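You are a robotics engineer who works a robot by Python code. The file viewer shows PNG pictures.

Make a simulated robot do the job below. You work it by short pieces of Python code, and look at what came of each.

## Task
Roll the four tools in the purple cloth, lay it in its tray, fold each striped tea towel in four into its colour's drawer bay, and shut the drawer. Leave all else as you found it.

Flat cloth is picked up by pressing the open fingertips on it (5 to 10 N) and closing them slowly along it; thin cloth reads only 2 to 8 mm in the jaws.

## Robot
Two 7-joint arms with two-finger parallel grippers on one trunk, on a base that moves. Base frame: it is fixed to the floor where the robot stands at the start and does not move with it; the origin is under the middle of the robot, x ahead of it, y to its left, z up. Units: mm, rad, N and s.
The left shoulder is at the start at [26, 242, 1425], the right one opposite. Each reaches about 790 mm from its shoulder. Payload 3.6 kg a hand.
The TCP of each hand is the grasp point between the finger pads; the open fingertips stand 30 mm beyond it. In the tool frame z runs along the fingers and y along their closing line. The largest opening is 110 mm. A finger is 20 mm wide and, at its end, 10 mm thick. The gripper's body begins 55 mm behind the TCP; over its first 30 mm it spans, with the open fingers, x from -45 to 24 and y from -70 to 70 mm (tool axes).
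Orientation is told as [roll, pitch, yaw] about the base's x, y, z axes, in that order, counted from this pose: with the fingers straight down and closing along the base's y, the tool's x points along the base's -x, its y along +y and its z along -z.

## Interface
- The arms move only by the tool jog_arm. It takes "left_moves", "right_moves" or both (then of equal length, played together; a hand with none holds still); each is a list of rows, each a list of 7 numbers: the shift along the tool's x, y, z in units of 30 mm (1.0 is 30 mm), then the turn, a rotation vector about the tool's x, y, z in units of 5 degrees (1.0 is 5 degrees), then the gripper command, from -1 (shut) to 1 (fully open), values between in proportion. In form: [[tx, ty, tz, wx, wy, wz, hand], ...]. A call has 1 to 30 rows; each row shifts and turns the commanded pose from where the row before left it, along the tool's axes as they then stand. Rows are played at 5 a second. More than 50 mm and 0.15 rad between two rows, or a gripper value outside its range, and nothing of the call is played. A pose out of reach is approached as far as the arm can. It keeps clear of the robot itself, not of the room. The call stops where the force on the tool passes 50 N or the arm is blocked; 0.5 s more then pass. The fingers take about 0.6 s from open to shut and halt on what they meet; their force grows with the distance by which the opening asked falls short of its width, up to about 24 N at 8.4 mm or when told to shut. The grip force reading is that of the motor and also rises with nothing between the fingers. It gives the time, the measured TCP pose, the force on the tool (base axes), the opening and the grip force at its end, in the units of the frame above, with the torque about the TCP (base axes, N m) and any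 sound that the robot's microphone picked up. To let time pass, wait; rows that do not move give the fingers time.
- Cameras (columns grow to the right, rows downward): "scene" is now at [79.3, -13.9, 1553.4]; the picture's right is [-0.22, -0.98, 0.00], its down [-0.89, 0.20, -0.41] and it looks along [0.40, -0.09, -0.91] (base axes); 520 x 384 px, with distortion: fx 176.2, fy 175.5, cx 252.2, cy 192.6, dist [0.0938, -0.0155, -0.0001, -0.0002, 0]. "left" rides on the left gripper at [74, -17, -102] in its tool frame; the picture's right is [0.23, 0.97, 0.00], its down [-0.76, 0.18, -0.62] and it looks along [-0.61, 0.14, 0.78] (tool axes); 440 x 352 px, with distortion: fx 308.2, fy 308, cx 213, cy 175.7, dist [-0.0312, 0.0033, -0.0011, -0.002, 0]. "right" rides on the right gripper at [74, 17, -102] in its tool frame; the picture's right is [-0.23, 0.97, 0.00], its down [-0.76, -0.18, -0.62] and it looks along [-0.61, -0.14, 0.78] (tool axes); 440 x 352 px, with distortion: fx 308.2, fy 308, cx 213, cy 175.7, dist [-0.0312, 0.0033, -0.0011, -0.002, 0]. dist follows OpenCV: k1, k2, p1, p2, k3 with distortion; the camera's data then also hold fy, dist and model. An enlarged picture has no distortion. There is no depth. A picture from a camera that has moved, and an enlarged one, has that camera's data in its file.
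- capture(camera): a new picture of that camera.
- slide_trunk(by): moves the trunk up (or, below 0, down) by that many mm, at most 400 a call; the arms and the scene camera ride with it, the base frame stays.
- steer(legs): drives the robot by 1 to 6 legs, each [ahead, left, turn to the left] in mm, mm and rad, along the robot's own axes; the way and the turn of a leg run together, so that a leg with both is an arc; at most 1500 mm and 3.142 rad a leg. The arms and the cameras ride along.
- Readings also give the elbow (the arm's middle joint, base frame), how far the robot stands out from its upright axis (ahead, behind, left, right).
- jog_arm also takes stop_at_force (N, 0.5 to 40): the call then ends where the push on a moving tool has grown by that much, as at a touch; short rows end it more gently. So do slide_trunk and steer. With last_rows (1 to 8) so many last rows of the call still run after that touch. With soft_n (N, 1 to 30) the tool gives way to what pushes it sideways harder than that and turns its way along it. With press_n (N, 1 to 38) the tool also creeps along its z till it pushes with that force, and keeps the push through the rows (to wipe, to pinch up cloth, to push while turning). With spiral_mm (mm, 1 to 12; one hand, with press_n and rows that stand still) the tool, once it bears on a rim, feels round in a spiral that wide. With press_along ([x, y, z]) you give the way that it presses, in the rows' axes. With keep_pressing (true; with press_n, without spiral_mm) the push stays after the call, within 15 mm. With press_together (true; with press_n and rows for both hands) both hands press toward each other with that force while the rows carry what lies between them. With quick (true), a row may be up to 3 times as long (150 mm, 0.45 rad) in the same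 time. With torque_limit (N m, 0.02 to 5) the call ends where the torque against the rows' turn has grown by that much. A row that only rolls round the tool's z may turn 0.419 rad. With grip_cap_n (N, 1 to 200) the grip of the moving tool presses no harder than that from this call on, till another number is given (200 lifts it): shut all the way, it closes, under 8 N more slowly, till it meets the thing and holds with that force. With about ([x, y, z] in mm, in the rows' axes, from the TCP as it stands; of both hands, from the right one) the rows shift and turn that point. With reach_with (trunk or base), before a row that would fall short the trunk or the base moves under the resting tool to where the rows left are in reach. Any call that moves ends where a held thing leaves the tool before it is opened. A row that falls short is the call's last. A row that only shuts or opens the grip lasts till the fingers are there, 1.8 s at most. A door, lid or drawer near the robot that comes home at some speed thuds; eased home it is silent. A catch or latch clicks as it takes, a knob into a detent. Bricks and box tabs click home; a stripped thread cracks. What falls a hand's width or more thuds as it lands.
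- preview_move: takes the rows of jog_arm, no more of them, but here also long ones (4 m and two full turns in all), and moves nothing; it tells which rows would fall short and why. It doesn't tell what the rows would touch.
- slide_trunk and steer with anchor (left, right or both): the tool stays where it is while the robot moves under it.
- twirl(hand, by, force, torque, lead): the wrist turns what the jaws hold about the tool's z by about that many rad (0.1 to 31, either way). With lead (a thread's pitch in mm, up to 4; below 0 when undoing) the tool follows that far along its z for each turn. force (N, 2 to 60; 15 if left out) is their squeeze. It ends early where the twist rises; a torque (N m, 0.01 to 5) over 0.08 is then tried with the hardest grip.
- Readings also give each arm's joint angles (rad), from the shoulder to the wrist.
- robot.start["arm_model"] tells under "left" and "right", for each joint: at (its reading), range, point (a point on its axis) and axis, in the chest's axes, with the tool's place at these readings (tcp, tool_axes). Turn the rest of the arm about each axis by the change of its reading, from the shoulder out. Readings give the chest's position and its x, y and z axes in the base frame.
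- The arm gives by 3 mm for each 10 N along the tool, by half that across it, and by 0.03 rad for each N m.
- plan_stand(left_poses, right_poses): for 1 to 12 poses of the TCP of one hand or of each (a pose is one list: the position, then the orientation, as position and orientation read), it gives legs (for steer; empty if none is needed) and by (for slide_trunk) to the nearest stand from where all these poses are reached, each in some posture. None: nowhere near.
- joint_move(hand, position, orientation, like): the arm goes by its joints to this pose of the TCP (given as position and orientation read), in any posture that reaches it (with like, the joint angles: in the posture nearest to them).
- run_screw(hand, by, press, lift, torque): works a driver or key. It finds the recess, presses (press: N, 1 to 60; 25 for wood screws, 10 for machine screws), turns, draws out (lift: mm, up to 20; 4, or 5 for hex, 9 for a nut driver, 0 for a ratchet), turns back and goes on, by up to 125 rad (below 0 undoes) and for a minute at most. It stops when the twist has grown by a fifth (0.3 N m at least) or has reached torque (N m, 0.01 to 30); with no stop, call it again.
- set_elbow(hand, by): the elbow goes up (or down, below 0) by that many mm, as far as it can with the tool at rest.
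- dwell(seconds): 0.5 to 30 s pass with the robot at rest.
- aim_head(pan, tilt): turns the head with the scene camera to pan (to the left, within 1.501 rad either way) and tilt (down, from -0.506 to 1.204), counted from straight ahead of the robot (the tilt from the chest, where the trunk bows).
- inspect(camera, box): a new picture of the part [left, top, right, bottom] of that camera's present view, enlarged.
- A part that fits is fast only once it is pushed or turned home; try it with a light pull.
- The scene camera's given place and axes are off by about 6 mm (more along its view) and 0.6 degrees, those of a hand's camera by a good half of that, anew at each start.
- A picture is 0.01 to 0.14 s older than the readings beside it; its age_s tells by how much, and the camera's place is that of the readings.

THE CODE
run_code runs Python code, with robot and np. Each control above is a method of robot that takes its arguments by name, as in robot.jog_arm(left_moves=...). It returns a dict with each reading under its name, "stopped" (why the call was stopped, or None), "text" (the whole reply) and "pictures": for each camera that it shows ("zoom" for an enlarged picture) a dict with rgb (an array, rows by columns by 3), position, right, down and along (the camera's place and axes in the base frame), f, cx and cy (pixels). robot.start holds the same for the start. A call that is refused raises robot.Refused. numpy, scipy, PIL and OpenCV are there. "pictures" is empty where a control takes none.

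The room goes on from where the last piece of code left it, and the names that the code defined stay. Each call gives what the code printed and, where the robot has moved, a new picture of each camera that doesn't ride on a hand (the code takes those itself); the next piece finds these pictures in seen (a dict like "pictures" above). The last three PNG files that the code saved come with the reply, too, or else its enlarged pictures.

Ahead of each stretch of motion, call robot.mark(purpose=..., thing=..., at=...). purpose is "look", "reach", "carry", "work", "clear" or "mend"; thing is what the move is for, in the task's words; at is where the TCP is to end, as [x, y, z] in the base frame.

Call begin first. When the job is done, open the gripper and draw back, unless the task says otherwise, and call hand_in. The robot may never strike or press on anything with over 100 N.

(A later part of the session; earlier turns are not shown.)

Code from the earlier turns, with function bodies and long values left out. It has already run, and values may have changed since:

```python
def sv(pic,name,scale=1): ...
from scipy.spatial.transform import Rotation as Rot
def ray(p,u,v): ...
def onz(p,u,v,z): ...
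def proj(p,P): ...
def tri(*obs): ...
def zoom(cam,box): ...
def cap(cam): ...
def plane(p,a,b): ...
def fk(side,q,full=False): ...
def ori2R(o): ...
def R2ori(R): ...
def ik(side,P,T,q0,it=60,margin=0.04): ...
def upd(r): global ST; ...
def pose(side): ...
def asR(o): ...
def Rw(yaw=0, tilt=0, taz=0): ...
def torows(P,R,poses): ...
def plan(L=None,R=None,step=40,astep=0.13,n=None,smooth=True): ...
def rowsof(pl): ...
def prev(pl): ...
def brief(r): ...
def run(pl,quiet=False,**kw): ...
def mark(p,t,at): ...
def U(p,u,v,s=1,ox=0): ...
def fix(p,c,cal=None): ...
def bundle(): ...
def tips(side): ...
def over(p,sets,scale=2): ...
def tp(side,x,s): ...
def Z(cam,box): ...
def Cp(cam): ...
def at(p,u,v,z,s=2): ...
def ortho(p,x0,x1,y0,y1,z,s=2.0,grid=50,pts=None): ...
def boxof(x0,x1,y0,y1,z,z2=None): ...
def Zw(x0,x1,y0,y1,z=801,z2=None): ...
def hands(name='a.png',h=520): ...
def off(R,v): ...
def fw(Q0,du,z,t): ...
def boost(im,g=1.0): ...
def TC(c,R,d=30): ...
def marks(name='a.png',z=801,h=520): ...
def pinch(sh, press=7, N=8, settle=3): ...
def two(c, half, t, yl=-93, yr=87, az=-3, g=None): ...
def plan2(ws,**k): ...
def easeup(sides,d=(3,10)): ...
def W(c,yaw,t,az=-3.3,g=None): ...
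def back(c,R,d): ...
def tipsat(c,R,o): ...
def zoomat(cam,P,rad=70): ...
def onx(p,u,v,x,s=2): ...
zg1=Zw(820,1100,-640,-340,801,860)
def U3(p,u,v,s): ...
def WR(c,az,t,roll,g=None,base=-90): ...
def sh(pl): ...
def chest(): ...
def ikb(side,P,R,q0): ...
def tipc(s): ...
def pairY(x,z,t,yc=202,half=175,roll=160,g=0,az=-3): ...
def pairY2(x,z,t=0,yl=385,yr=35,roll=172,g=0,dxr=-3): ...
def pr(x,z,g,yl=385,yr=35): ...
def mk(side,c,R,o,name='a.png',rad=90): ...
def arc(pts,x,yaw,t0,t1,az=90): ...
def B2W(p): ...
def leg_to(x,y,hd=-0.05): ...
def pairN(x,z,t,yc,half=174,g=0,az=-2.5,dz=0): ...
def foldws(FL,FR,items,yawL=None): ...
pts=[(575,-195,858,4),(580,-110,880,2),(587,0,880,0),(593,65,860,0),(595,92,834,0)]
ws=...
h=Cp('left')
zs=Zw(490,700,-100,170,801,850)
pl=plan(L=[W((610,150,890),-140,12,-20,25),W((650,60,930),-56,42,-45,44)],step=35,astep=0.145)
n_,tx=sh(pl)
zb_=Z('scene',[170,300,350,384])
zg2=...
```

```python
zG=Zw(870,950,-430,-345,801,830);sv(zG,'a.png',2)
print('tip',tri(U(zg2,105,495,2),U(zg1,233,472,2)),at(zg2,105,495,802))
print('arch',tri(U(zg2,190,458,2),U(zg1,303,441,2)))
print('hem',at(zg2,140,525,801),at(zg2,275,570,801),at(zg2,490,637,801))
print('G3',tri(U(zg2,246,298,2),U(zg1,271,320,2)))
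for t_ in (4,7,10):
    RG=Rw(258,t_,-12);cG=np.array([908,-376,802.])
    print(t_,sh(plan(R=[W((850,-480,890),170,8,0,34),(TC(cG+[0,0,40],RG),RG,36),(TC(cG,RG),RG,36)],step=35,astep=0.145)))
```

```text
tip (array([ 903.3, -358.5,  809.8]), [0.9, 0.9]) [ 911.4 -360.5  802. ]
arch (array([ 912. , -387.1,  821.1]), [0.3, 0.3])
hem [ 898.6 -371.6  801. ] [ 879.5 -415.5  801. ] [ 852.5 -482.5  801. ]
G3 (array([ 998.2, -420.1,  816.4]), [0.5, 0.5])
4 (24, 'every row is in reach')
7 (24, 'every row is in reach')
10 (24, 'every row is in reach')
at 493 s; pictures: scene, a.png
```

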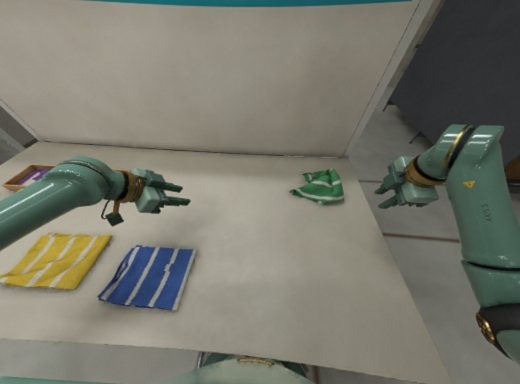

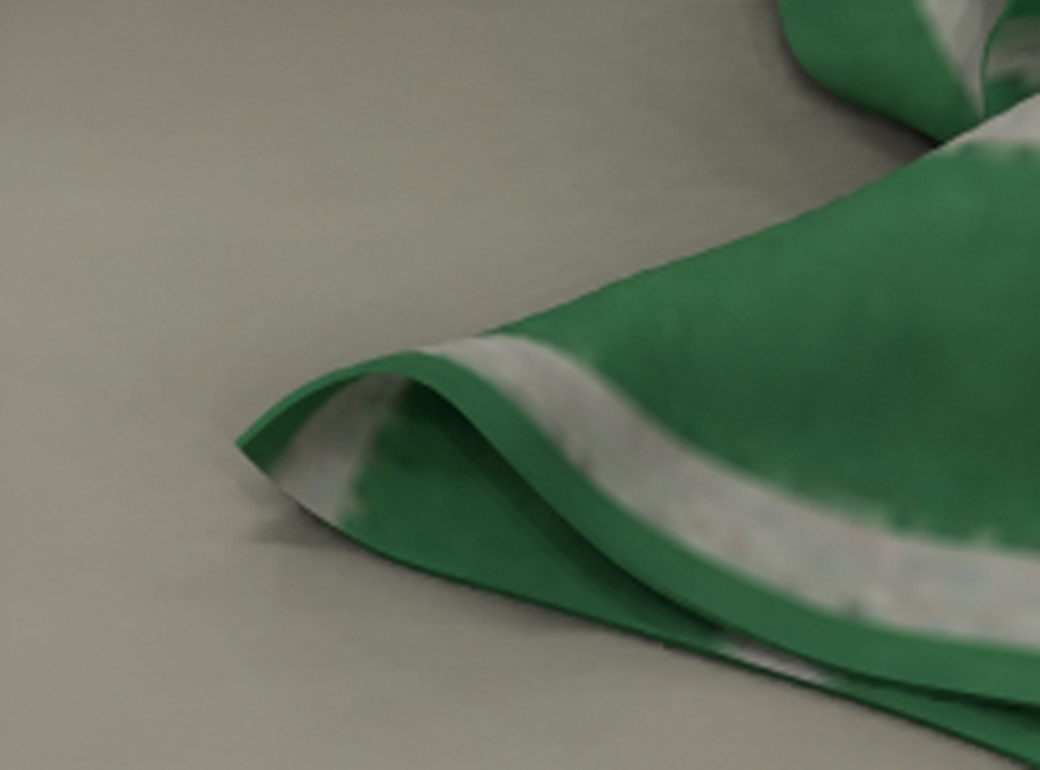

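```python
RG=Rw(100,5,5);cG=np.array([906,-368,803.])
pl=plan(R=[W((860,-450,885),95,8,0,32),(TC(cG+[-2,-3,38],RG),RG,30)],step=35)
n_,tx=sh(pl);print(n_,tx)
print(sh(plan(R=[W((860,-450,885),95,8,0,32),(TC(cG+[-2,-3,38],RG),RG,30),(TC(cG,RG),RG,30),W((905,-365,900),100,15,5,0),W((890,-300,1080),100,48,8,0),W((885,-240,1238),100,72,10,0)],step=45)))
if 'every' in tx:
    mark('reach','green striped tea towel (corner)',TC(cG,RG))
    r=run(pl)
    h=mk('right',cG,RG,30)
```

```text
8 every row is in reach
(20, 'every row is in reach')
left [761.6  -1.3 952.6] [  9.9 -41.1 -59.9] F [-0.8 -0.1 -0.3] open 44.3 gf 0.0 elb [ 447.   272.9 1057.1] q [0.47, 1.06, -0.49, 2.14, 1.44, -1.18, 0.12]
right [ 902.8 -368.7  869.7] [ -4.9   0.6 100.1] F [-1.3  0.  -0.2] open 30.2 gf 0.0 elb [ 598.5 -426.9 1045.7] q [1.07, -0.17, -0.18, 0.76, 2.53, 1.99, 0.94]
t 496.2 stopped None ["right joints allow a turn about the tool's z of: [2.269, -4.014]"] chest [327.9, -229.2, 1206.9]
at 496 s; pictures: scene, a.png
```

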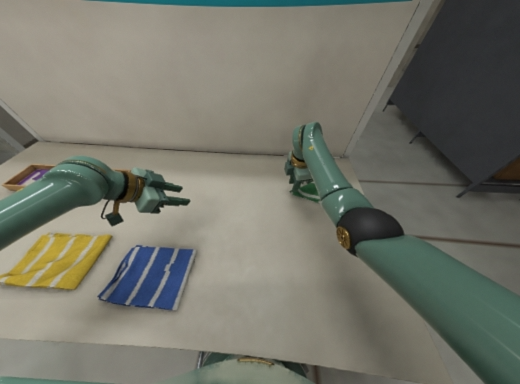

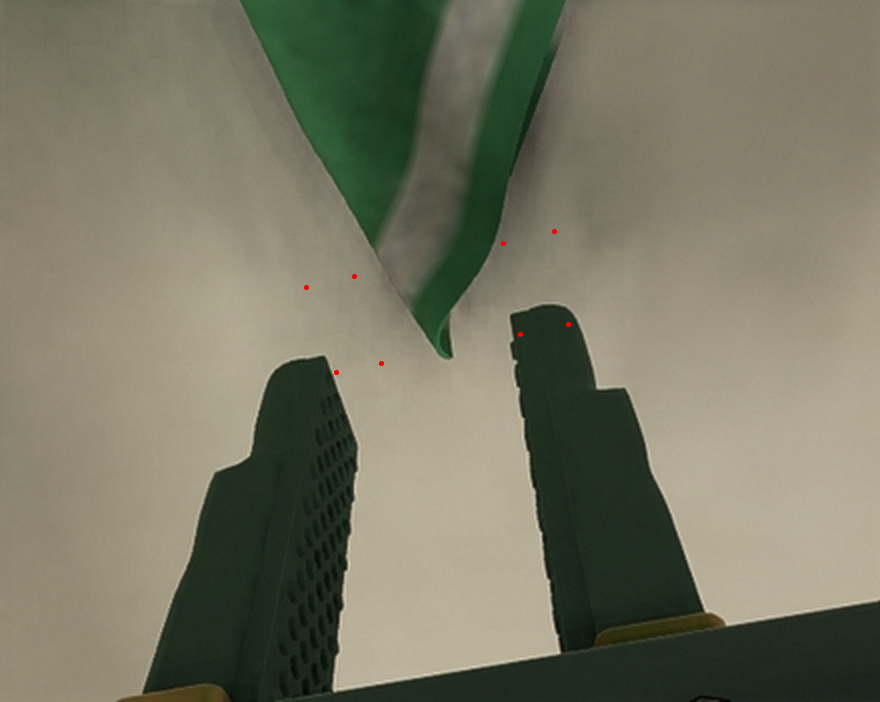

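```python
T_,e=tri(U(zG,238,443,2),U(h,451,357,2));print(T_,e)
cG=np.array([T_[0]+3,T_[1]-11,803.2])
r=run(plan(R=[(TC(cG,RG),RG,30),(TC(cG-[0,0,0.8],RG),RG,0)],step=14,n=[0,5],smooth=False))
h=zoomat('right',tipc('right'),70);sv(h,'c.png',2)
if r['right_opening']>0.8:
    pl=plan(R=[W((906,-372,900),100,12,5,0),W((890,-310,1080),100,46,8,0),W((885,-245,1225),100,70,10,0),W((885,-240,1236),100,72,10,0)],step=[25,35,30,8],astep=0.13)
    n_,tx=sh(pl);print(n_,tx)
    mark('work','green striped tea towel (lift by a corner to shake it out)',pl['right'][-1][0])
    r=run(pl)
    r=upd(robot.dwell(seconds=1.0))
    zs=Zw(780,940,-380,-100,801,1080); sv(zs,'a.png',2)
    l=Cp('left');sv(l,'b.png',2)
```

```text
[ 904.2 -359.   809.3] [0.9, 0.9]
left [761.6  -1.3 952.5] [  9.9 -41.1 -59.9] F [-0.5  0.1  0.4] open 44.3 gf 0.1 elb [ 447.   272.9 1057.1] q [0.47, 1.06, -0.49, 2.14, 1.44, -1.18, 0.12]
right [ 904.7 -370.2  833.6] [ -4.6   0.5 100. ] F [-0.4  0.   0.2] open 2.0 gf 23.5 elb [ 608.1 -420.5 1056.4] q [1.1, -0.2, -0.1, 0.58, 2.56, 1.78, 1.01]
t 499.9 stopped None ["right joints allow a turn about the tool's z of: [2.094, -4.014]"] chest [328.0, -229.1, 1206.9]
17 every row is in reach
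left [761.5  -1.3 952.7] [ 10.  -41.1 -59.9] F [-0.3  0.4  0.3] open 44.3 gf 0.1 elb [ 447.   272.9 1057.1] q [0.47, 1.06, -0.49, 2.13, 1.44, -1.18, 0.12]
right [ 854.3 -247.7 1243.9] [-72.4  -0.4 100.1] F [-0.1  0.9 -0.3] open 2.0 gf 23.7 elb [ 600.1 -406.4 1051.7] q [1.09, -0.21, -0.54, 1.87, 2.37, 1.97, 1.32]
t 503.8 stopped None ["right joints allow a turn about the tool's z of: [1.745, -4.887]"] chest [325.9, -229.0, 1208.0]
at 506 s; pictures: scene, c.png, a.png, b.png
```

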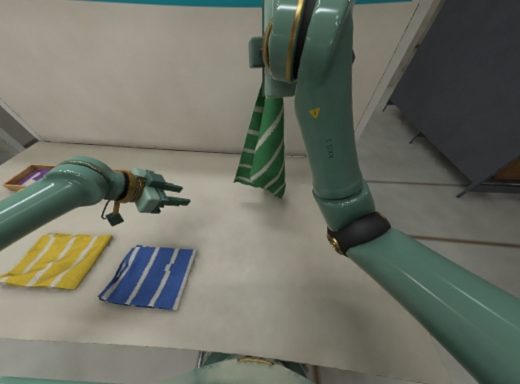

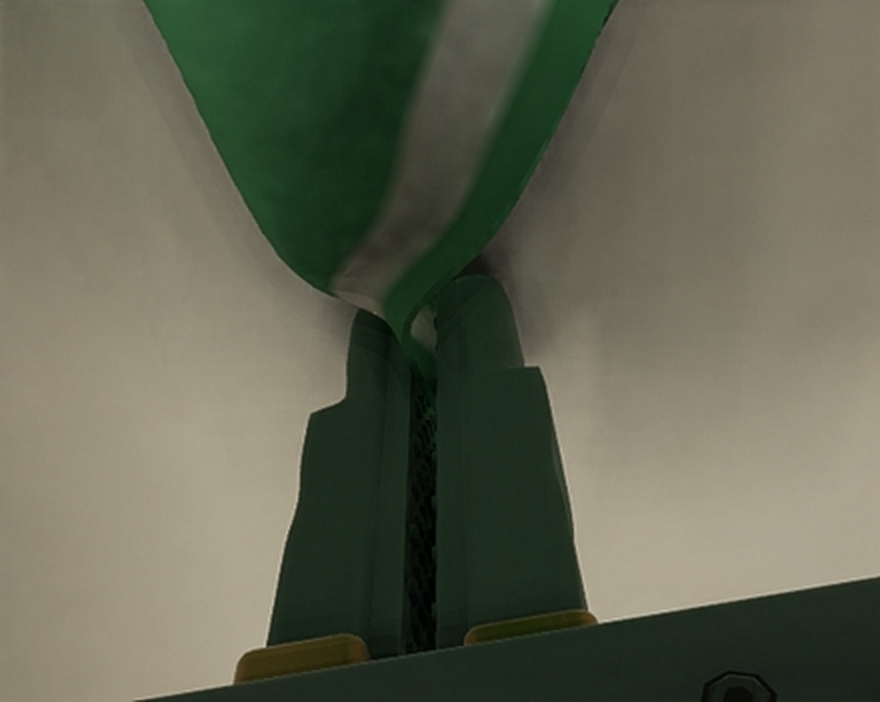

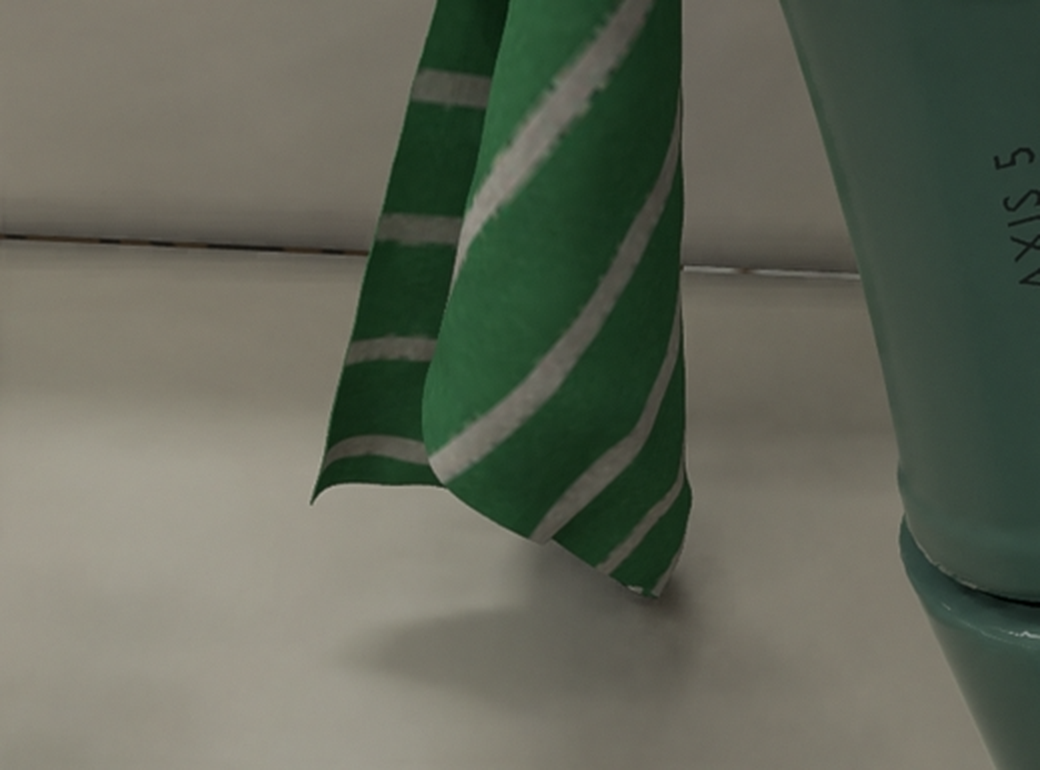

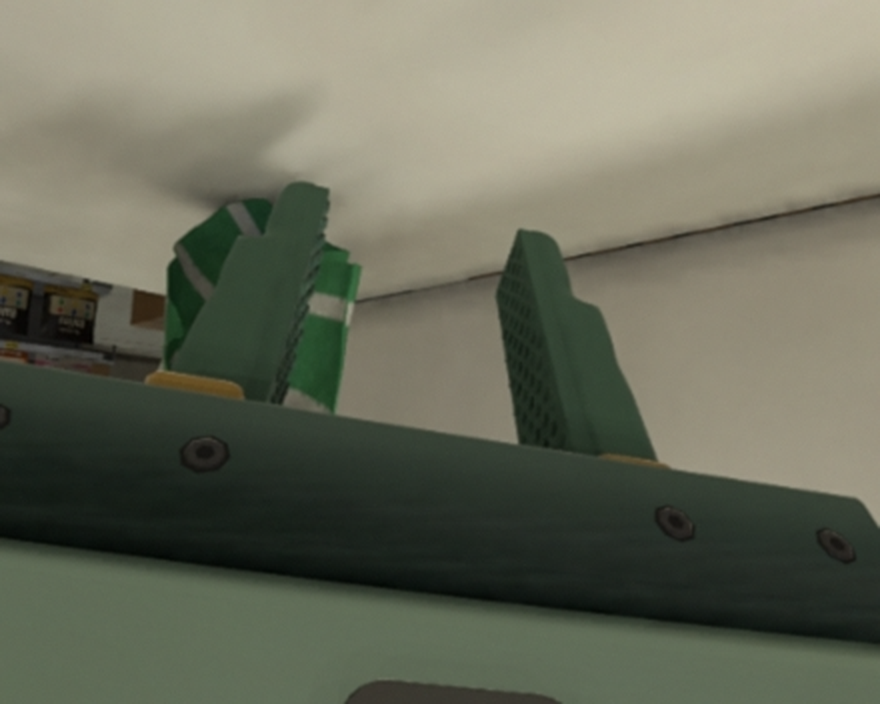

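```python
zs=Zw(820,920,-260,-100,850,980); zl=Z('left',[140,100,230,172]);sv(zs,'a.png',2);sv(zl,'b.png',2)
```

```text
at 509 s; pictures: a.png, b.png
```

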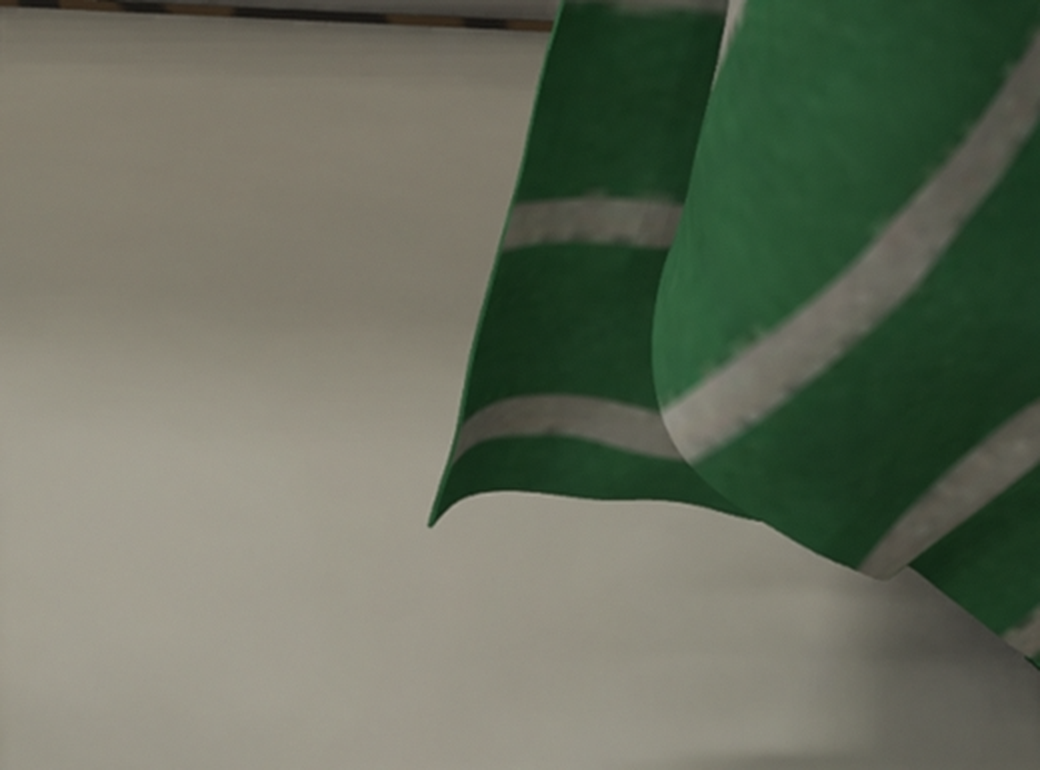

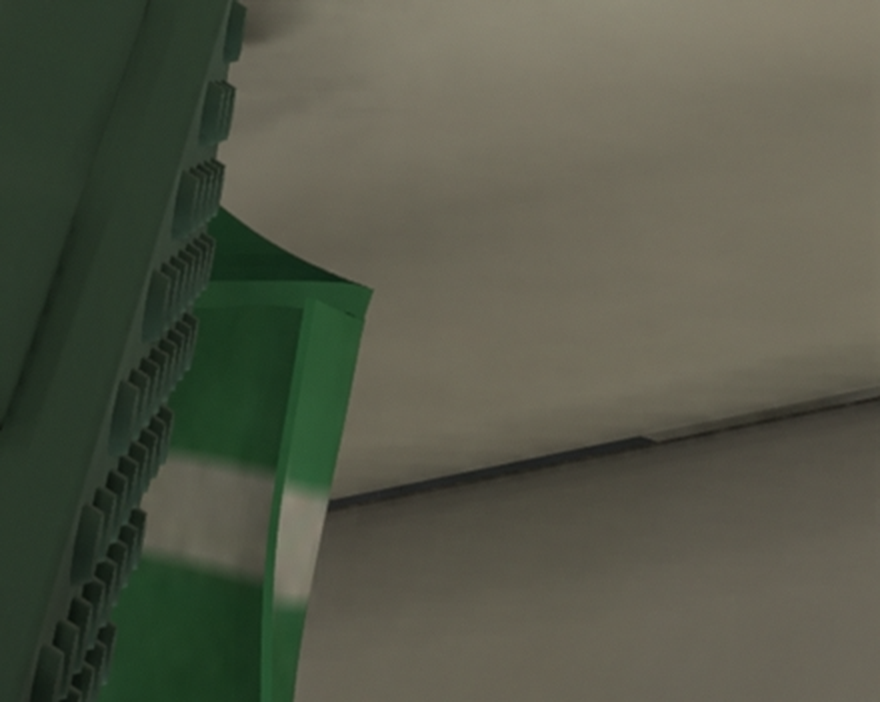

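```python
Q,e=tri(U(zs,431,527,2),U(zl,308,298,2));print(Q,e,np.linalg.norm(Q-tipc('right')))
print(tri(U(zs,455,445,2),U(zl,272,545,2)),tri(U(zs,490,492,2),U(zl,362,318,2)))
az_=-48;Rq=Rw(az_,55,az_);cq=Q+np.array([19*np.cos(np.radians(-52)),19*np.sin(np.radians(-52)),7]);print(cq)
pl=plan(L=[(TC(back(cq,Rq,55),Rq),Rq,46),(TC(cq,Rq),Rq,46)],step=[28,16])
n_,tx=sh(pl);print(n_,tx)
if 'every' in tx and max(e)<4:
    mark('reach','green striped tea towel (second corner)',TC(cq,Rq))
    r=run(pl)
    zl=Z('left',[110,40,330,216]);sv(zl,'a.png',2)
    zs=Zw(820,920,-260,-100,850,980);sv(zs,'b.png',2)
```

```text
[ 858.7 -151.3  885.8] [0.4, 0.4] 361.2908625949834
(array([ 861.1, -158.4,  910.2]), [0.5, 0.5]) (array([ 874.9, -162.9,  881.3]), [1.0, 1.0])
[ 870.4 -166.2  892.8]
9 every row is in reach
left [ 854.8 -147.8  909.2] [ -0.1 -55.  -47.9] F [0.2 0.1 0. ] open 45.3 gf 0.1 elb [519.4 137.4 970.9] q [0.64, 0.51, -0.65, 1.72, 1.12, -1.01, 0.1]
right [ 854.4 -247.8 1243.9] [-72.4  -0.5 100. ] F [0.7 0.2 0.6] open 2.0 gf 23.2 elb [ 599.9 -407.8 1053.2] q [1.09, -0.21, -0.54, 1.87, 2.37, 1.97, 1.31]
t 511.3 stopped None ["left joints allow a turn about the tool's z of: [5.585, -3.316]"] chest [326.1, -229.0, 1208.0]
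at 511 s; pictures: scene, a.png, b.png
```

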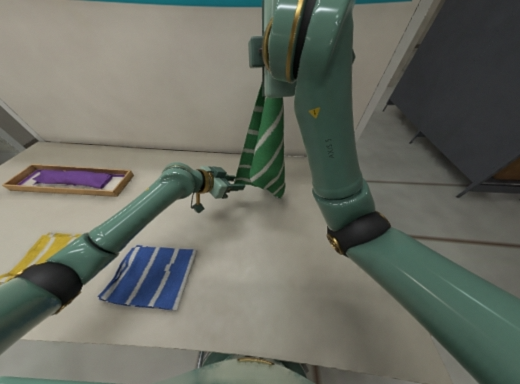

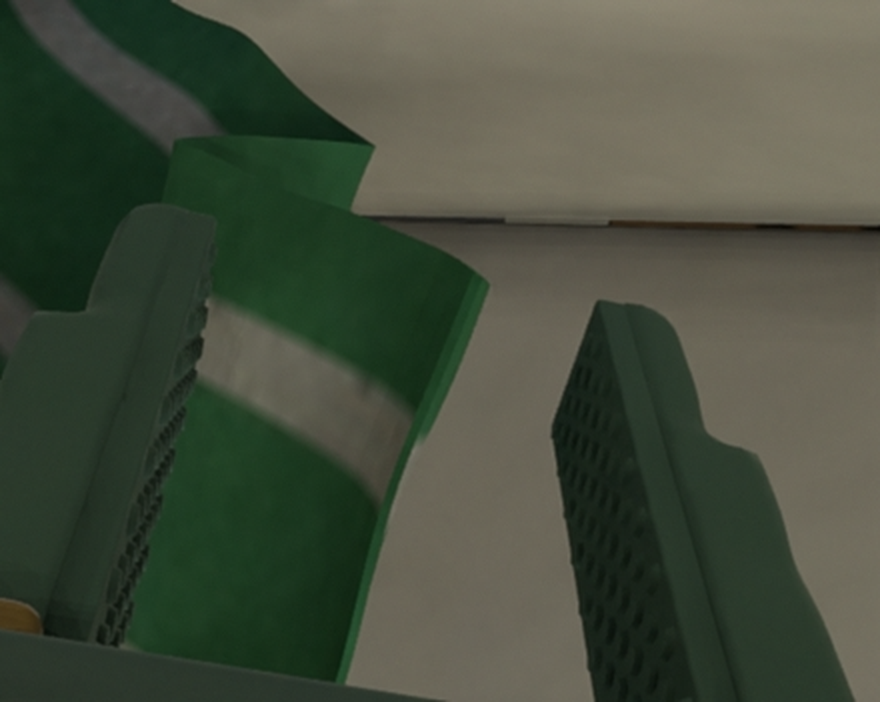

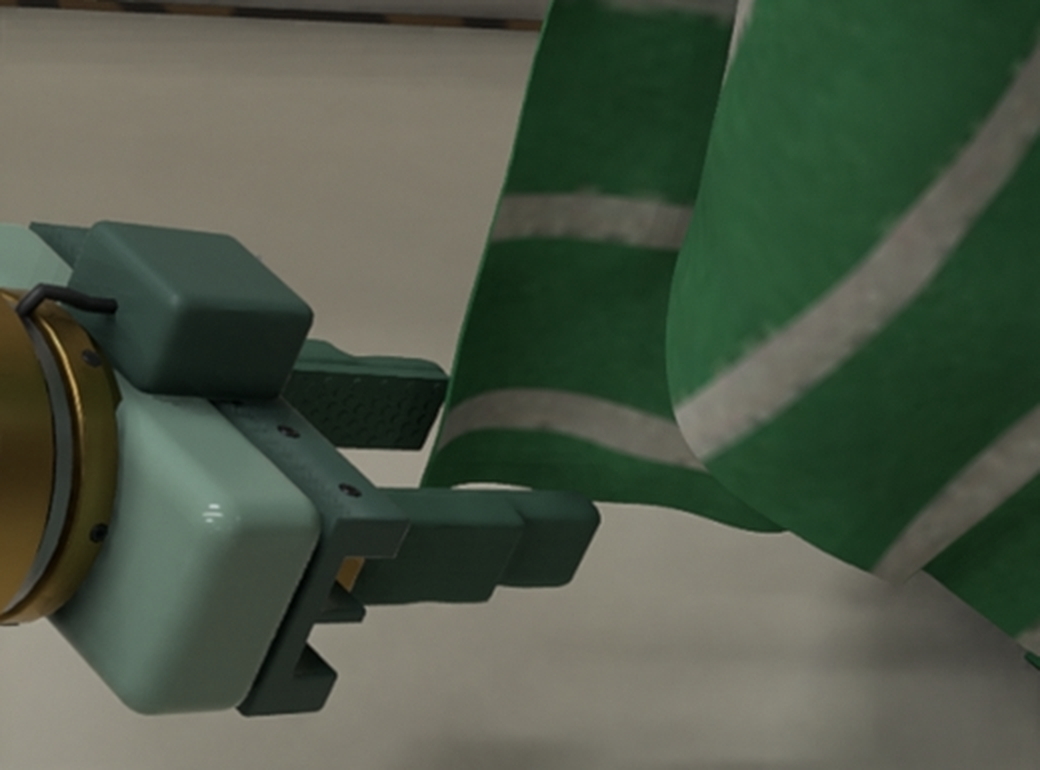

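```python
mark('work','green striped tea towel (spread by two corners)',(830,-135,1133))
r=run(plan(L=[(TC(cq+Rq[:,2]*3+Rq[:,1]*5,Rq),Rq,0)],n=[5],smooth=False),quiet=True);print(r['left_opening'],r['left_gripper_force'])
wl,wr=pairN(846,1116,54,-312,half=174)
pl=plan(L=[W((866,-150,985),-68,52,-25,0),wl],R=[W((862,-375,1190),93,64,3,0),wr],step=24,astep=0.12)
n_,tx=sh(pl);print(n_,tx)
if 'every' in tx and r['left_opening']>0.8:
    r=run(pl)
    zs=Zw(800,900,-540,-80,801,1120); sv(zs,'a.png',2)
    l,rr=hands('b.png',704)
```

```text
1.8 12.5
12 every row is in reach
left [ 828.7 -139.2 1134.4] [ 53.8   0.2 -92.6] F [ 0.  -3.6 -0.8] open 1.8 gf 12.6 elb [ 633.4  102.5 1084.6] q [1.23, 0.42, -0.88, 2.1, 1.26, -2.33, 0.3]
right [ 814.8 -483.9 1133.6] [-53.7  -0.1  87.7] F [-0.1  3.3  0.4] open 2.0 gf 23.2 elb [ 548.  -566.4  996.8] q [0.84, 0.3, -0.22, 2.19, 2.48, 2.4, 1.03]
t 520.7 stopped None ["left joints allow a turn about the tool's z of: [3.491, -3.316]", "right joints allow a turn about the tool's z of: [2.094, -4.538]"] chest [326.3, -229.9, 1206.8]
at 522 s; pictures: scene, a.png, b.png
```

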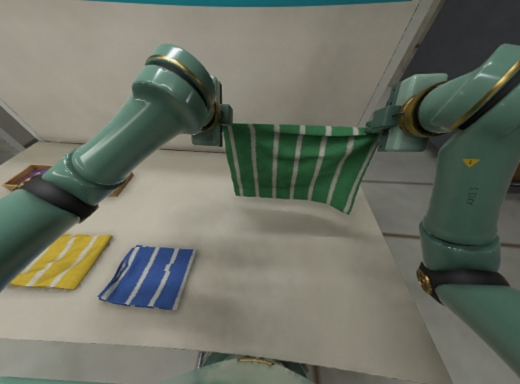

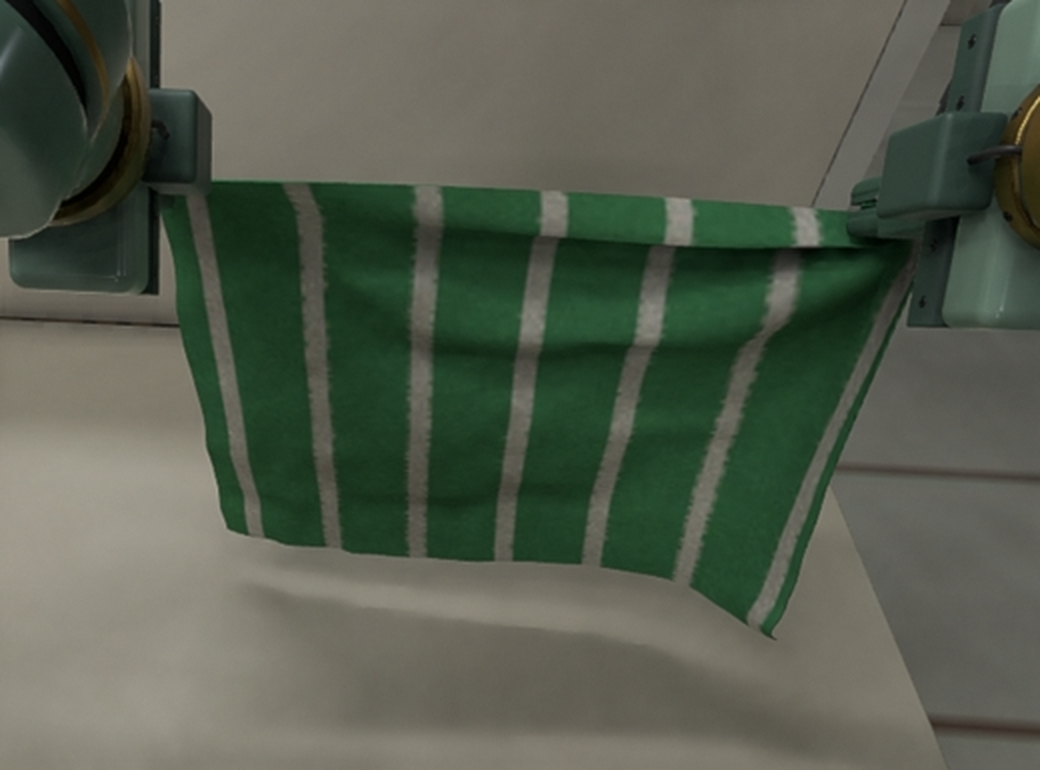

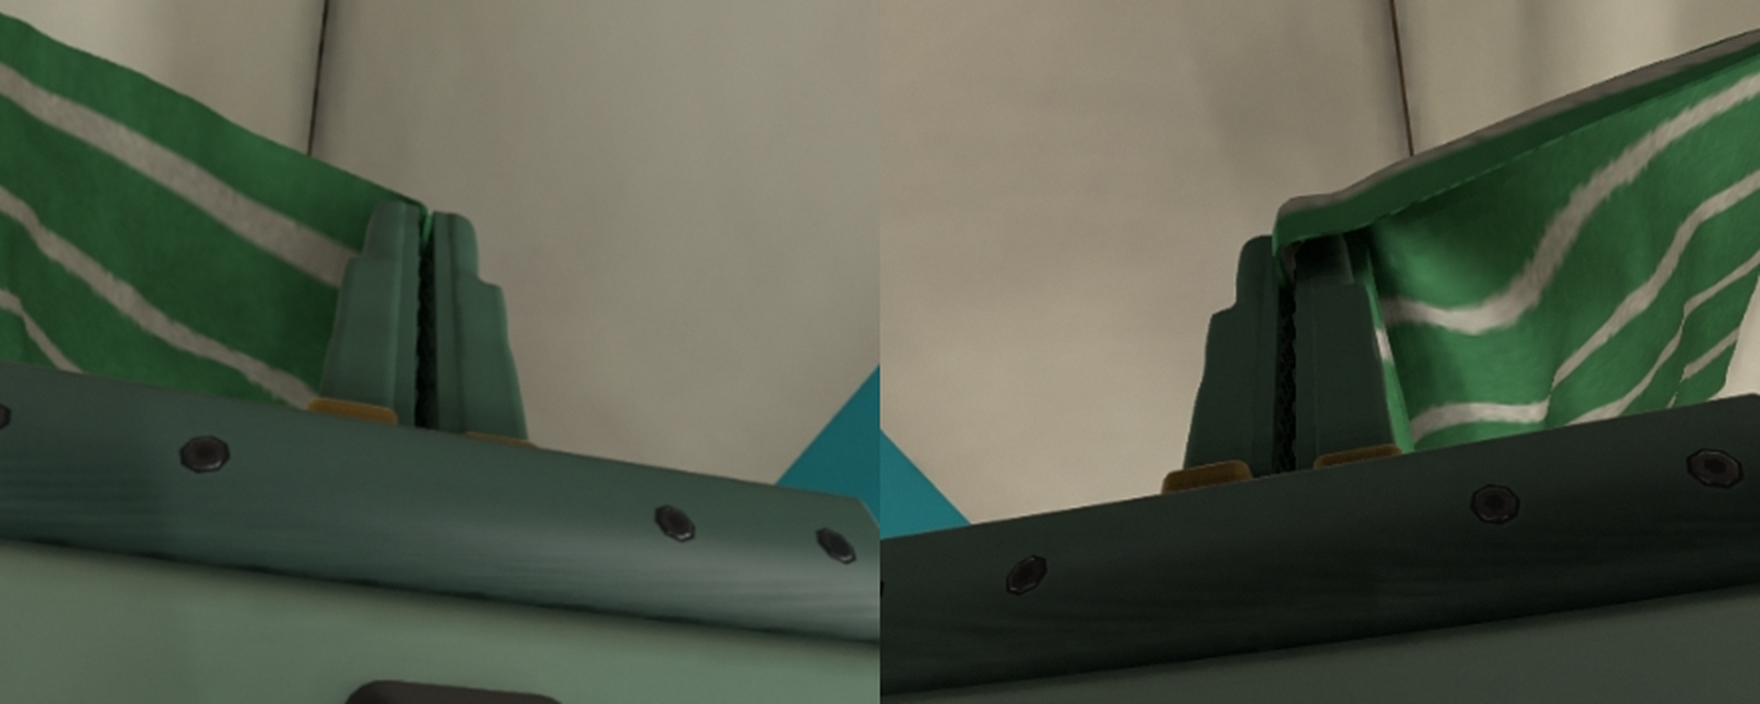

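```python
def RG2(tf,ti,az=-2.5):
    # forward lean tf, inward lean ti about the closing axis
    return Rw(az+90,tf,az)@Rot.from_euler('y',-ti,degrees=True).as_matrix()
print(RG2(0,35)[:,2])
def pairG(x,z,t,yc,half=170,ti=35,g=0,az=-2.5):
    v=np.array([-np.sin(np.radians(az)),np.cos(np.radians(az)),0]);c=np.array([x,yc,z],float);R_=RG2(t,ti,az)
    return W(c+v*half,az-90,t,az,g),(TC(c-v*half,R_),R_,g)
for ti in (30,40):
    print(ti,sh(plan2([pairG(846,1116,54,-312,170,ti),pairG(775,1058,44,-309,170,ti),pairG(720,1014,34,-306,170,ti)],step=28)))
    # same poses relative to the base after backing 130
    print(ti,sh(plan2([pairG(846,1116,54,-312,170,ti),pairG(720,1014,34,-306,170,ti),pairG(645,940,14,-303,170,ti),pairG(605,902,4,-301,170,ti),pairG(700,870,0,-305,170,ti),pairG(775,812,0,-308,170,ti)],step=40)))
```

```text
[ 0.   0.6 -0.8]
30 (12, 'every row is in reach')
30 (20, 'right hand would fall short: row 12, 14 (row 12: joint 5, 6 at its end; short by 30.0 mm and 0.122 rad; other posture ok)')
40 (13, 'right hand would fall short: row 13 (row 13: joint 5, 6 at its end; short by 18.0 mm and 0.052 rad; other posture ok)')
40 (21, 'right hand would fall short: row 10, 11, 12, 13 (row 10: joint 5, 6 at its end; short by 19.0 mm and 0.052 rad; other posture ok)')
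at 523 s; pictures: scene
```

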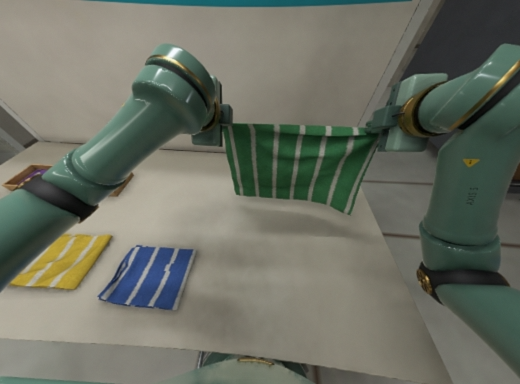

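```python
pl=plan2([pairG(812,1116,54,-310,171,30)],step=10,astep=0.1)
n_,tx=sh(pl);print(n_,tx)
r=run(pl)
r=upd(robot.steer(legs=[leg_to(105,-365,-0.045)],anchor='both'));brief(r);print(r['robot x, y, heading'],tipc('left'),tipc('right'))
zs=Zw(770,870,-540,-80,801,1120); sv(zs,'a.png',2)
l,rr=hands('b.png',704)
```

```text
6 every row is in reach
left [ 796.6 -136.3 1131.7] [ 54.1  -0.2 -92.2] F [-0.7 -0.4 -0.7] open 1.8 gf 12.6 elb [ 630.5  109.4 1078.3] q [1.21, 0.44, -0.9, 2.22, 1.38, -2.5, 0.48]
right [ 781.3 -495.2 1132.5] [-57.8 -16.9 112.1] F [-1.5  0.3  0.3] open 2.0 gf 23.5 elb [ 539.3 -507.1  969.7] q [0.76, 0.05, 0.31, 2.18, 2.78, 2.6, 0.47]
t 524.8 stopped None ["left joints allow a turn about the tool's z of: [3.491, -3.491]", "right joints allow a turn about the tool's z of: [2.793, -3.491]"] chest [326.2, -229.9, 1207.2]
left [ 797.2 -132.9 1132.3] [ 54.   -0.2 -92.1] F [-0.2 -0.6  0. ] open 1.8 gf 12.9 elb [ 443.1   24.3 1101.3] q [1.24, 0.61, -0.71, 1.61, 1.06, -1.62, -0.47]
right [ 783.6 -493.  1132. ] [-57.6 -17.  112.4] F [0.1 0.1 0.1] open 2.0 gf 23.5 elb [ 424.6 -507.1 1057.7] q [1.09, -0.4, 0.33, 1.49, 2.66, 1.86, 0.65]
t 530.1 stopped None [] chest [157.1, -367.5, 1206.9]
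[110.5, -363.6, -0.04] [ 821.4 -133.8 1114.7] [ 805.2 -479.  1116.6]
at 530 s; pictures: scene, a.png, b.png
```

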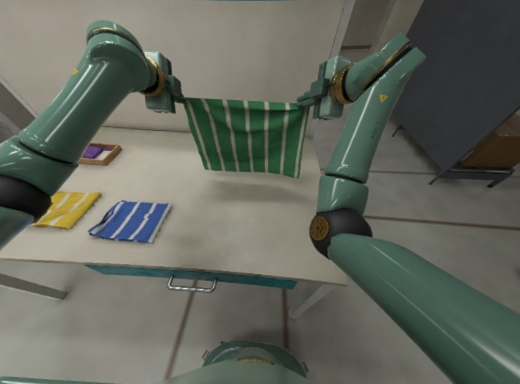

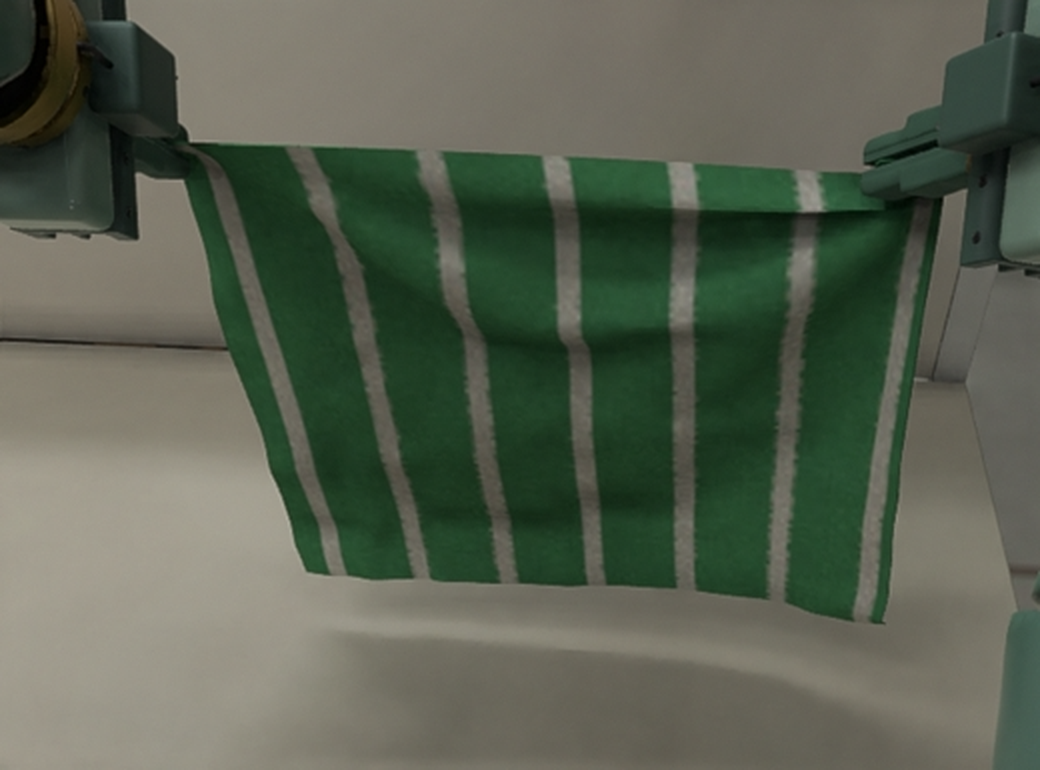

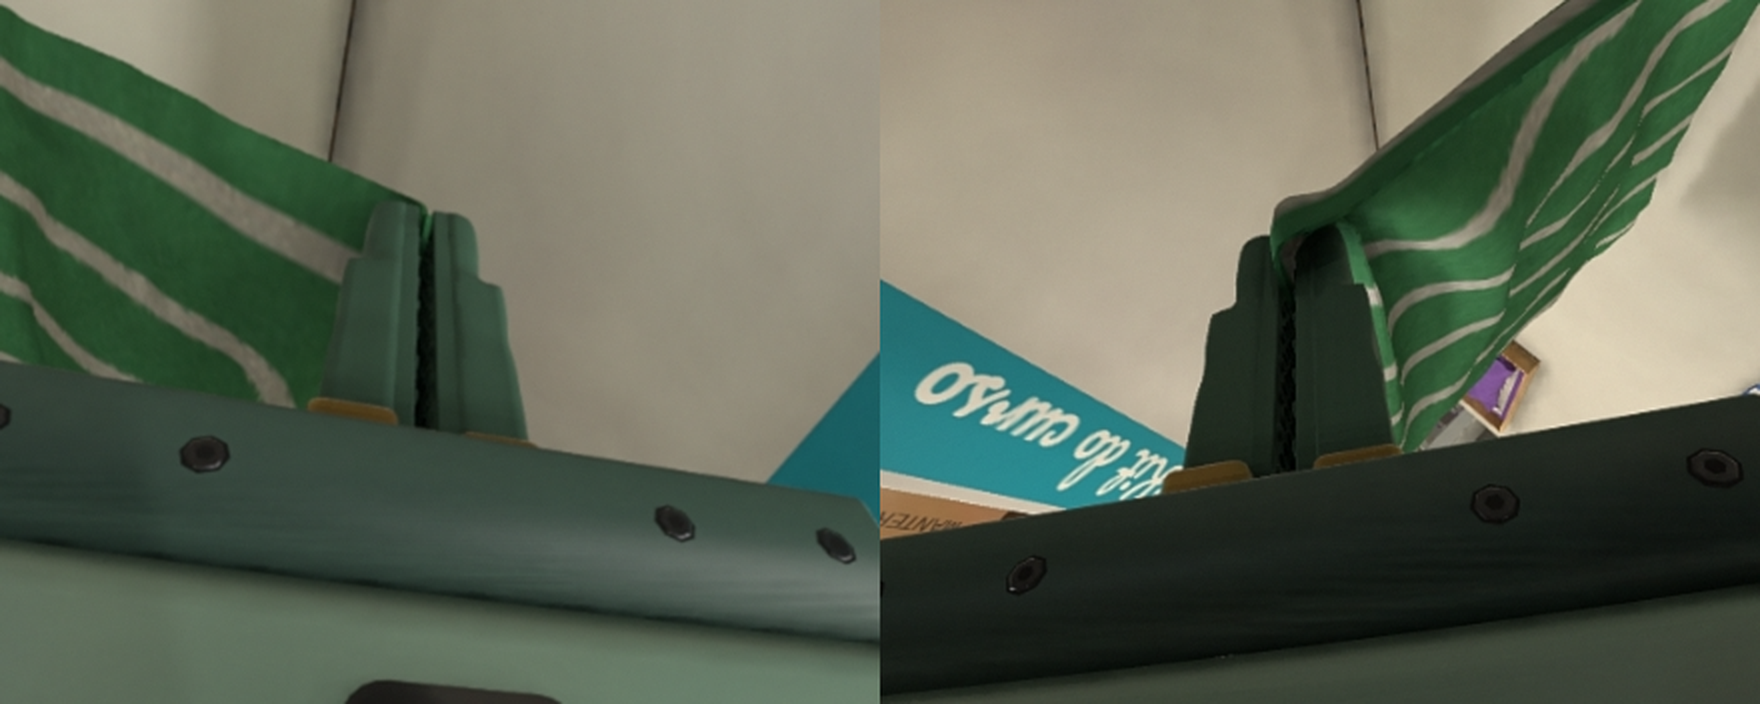

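```python
for ti in (30,22,15):
    pl=plan2([pairG(735,1060,44,-303,172,30),pairG(630,990,28,-299,172,30),pairG(530,930,12,-295,172,(30+ti)/2),pairG(482,900,3,-293,172,ti)],step=[30,30,26,20])
    n_,tx=sh(pl);print(ti,n_,tx)
    if 'every' in tx: break
if 'every' in tx:
    mark('work','green striped tea towel (lay out flat)',pl['right'][-1][0])
    r=run(pl)
    zs=Zw(450,720,-530,-80,801,900); ortho(zs,450,720,-530,-80,802,2.2).save('a.png')
    l,rr=hands('b.png',704)
```

```text
30 16 every row is in reach
left [ 488.  -121.9  929.4] [  3.2  -0.1 -92.2] F [-0.8  0.6  0.9] open 1.8 gf 12.1 elb [ 328.3  130.1 1085.5] q [0.88, 1.05, -0.95, 2.29, 1.87, -2.09, 0.22]
right [ 474.1 -477.7  926.6] [ -3.8 -29.7  89.4] F [-0.1 -0.4 -0.6] open 2.0 gf 23.1 elb [ 248.8 -634.8  901.5] q [0.31, 0.09, -0.24, 2.23, 2.55, 2.88, 0.94]
t 534.0 stopped None ["left joints allow a turn about the tool's z of: [3.491, -2.793]", "right joints allow a turn about the tool's z of: [1.92, -4.189]"] chest [156.6, -367.4, 1207.1]
at 534 s; pictures: scene, a.png, b.png
```

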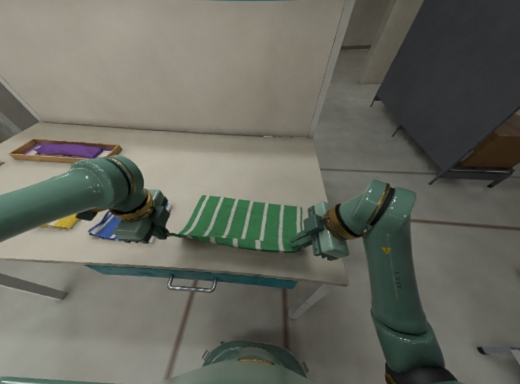

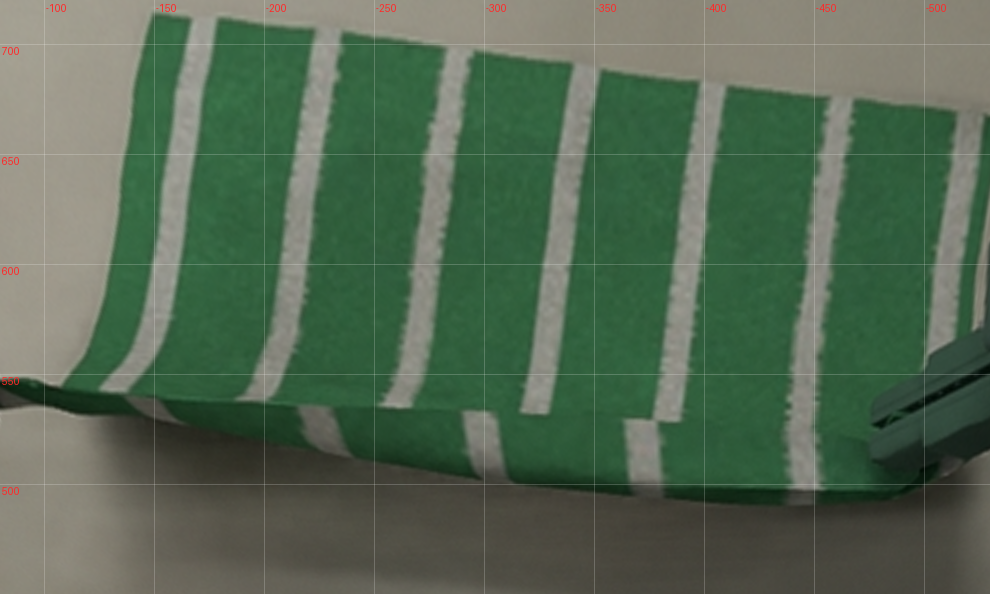

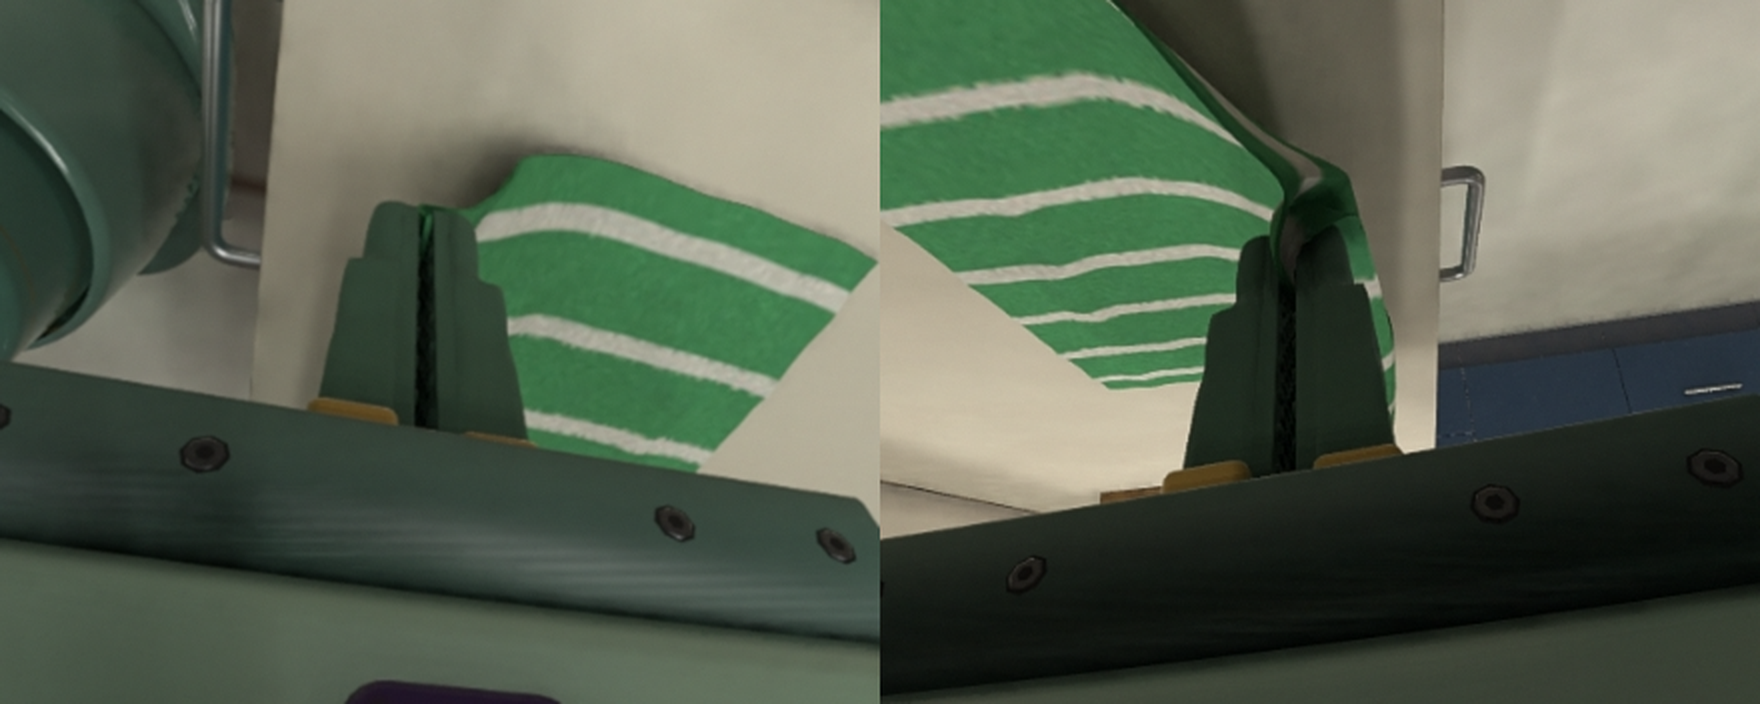

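```python
zq=Zw(620,740,-580,-480,801,810);sv(zq,'c.png',1)
FL=at(l,877,262,802);print(FL)
FL=np.array([712,-149,802.]);FR=np.array([667,-533,802.])
def foldG(items,ti=30):
    v=(FL-FR);v[2]=0;v/=np.linalg.norm(v);u=np.array([v[1],-v[0],0]);az=np.degrees(np.arctan2(u[1],u[0]));out=[]
    for d,z,g,il,ir in items:
        a=FL+u*d-v*il;b=FR+u*(d-2)+v*ir;a[2]=z;b[2]=z+3;R_=RG2(0,ti,az)
        out.append((W(a,az-90,0,az,g),(TC(b,R_),R_,g)))
    return out
pl=plan2(foldG([(-150,905,0,12,32),(-78,872,0,12,32),(-38,832,0,12,32),(-25,817,0,12,32)]),step=20);n_,tx=sh(pl);print(n_,tx)
if 'every' in tx:
    mark('work','green striped tea towel (first fold)',pl['right'][-1][0])
    r=run(pl)
    zs=Zw(490,740,-560,-110,801,840); ortho(zs,490,740,-560,-110,804,2.3).save('a.png')
    l,rr=hands('b.png',704)
```

```text
[ 709.9 -147.9  802. ]
12 every row is in reach
left [ 686.4 -160.5  846.3] [ -0.2  -0.1 -96.7] F [ 0.3 -0.4  0.1] open 1.8 gf 12.1 elb [ 431.7  -21.2 1039.3] q [1.04, 0.45, -0.9, 1.2, 1.56, -2.0, -0.46]
right [ 640.5 -516.2  843.2] [  0.4 -30.4  83. ] F [-0.4  0.8 -0.1] open 2.0 gf 23.5 elb [ 348.2 -573.6  953.5] q [0.66, -0.16, 0.15, 1.36, 2.6, 2.34, 0.82]
t 537.1 stopped None ["left joints allow a turn about the tool's z of: [2.443, -3.491]", "right joints allow a turn about the tool's z of: [1.047, -4.014]"] chest [156.9, -367.7, 1207.0]
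at 537 s; pictures: scene, c.png, a.png, b.png
```

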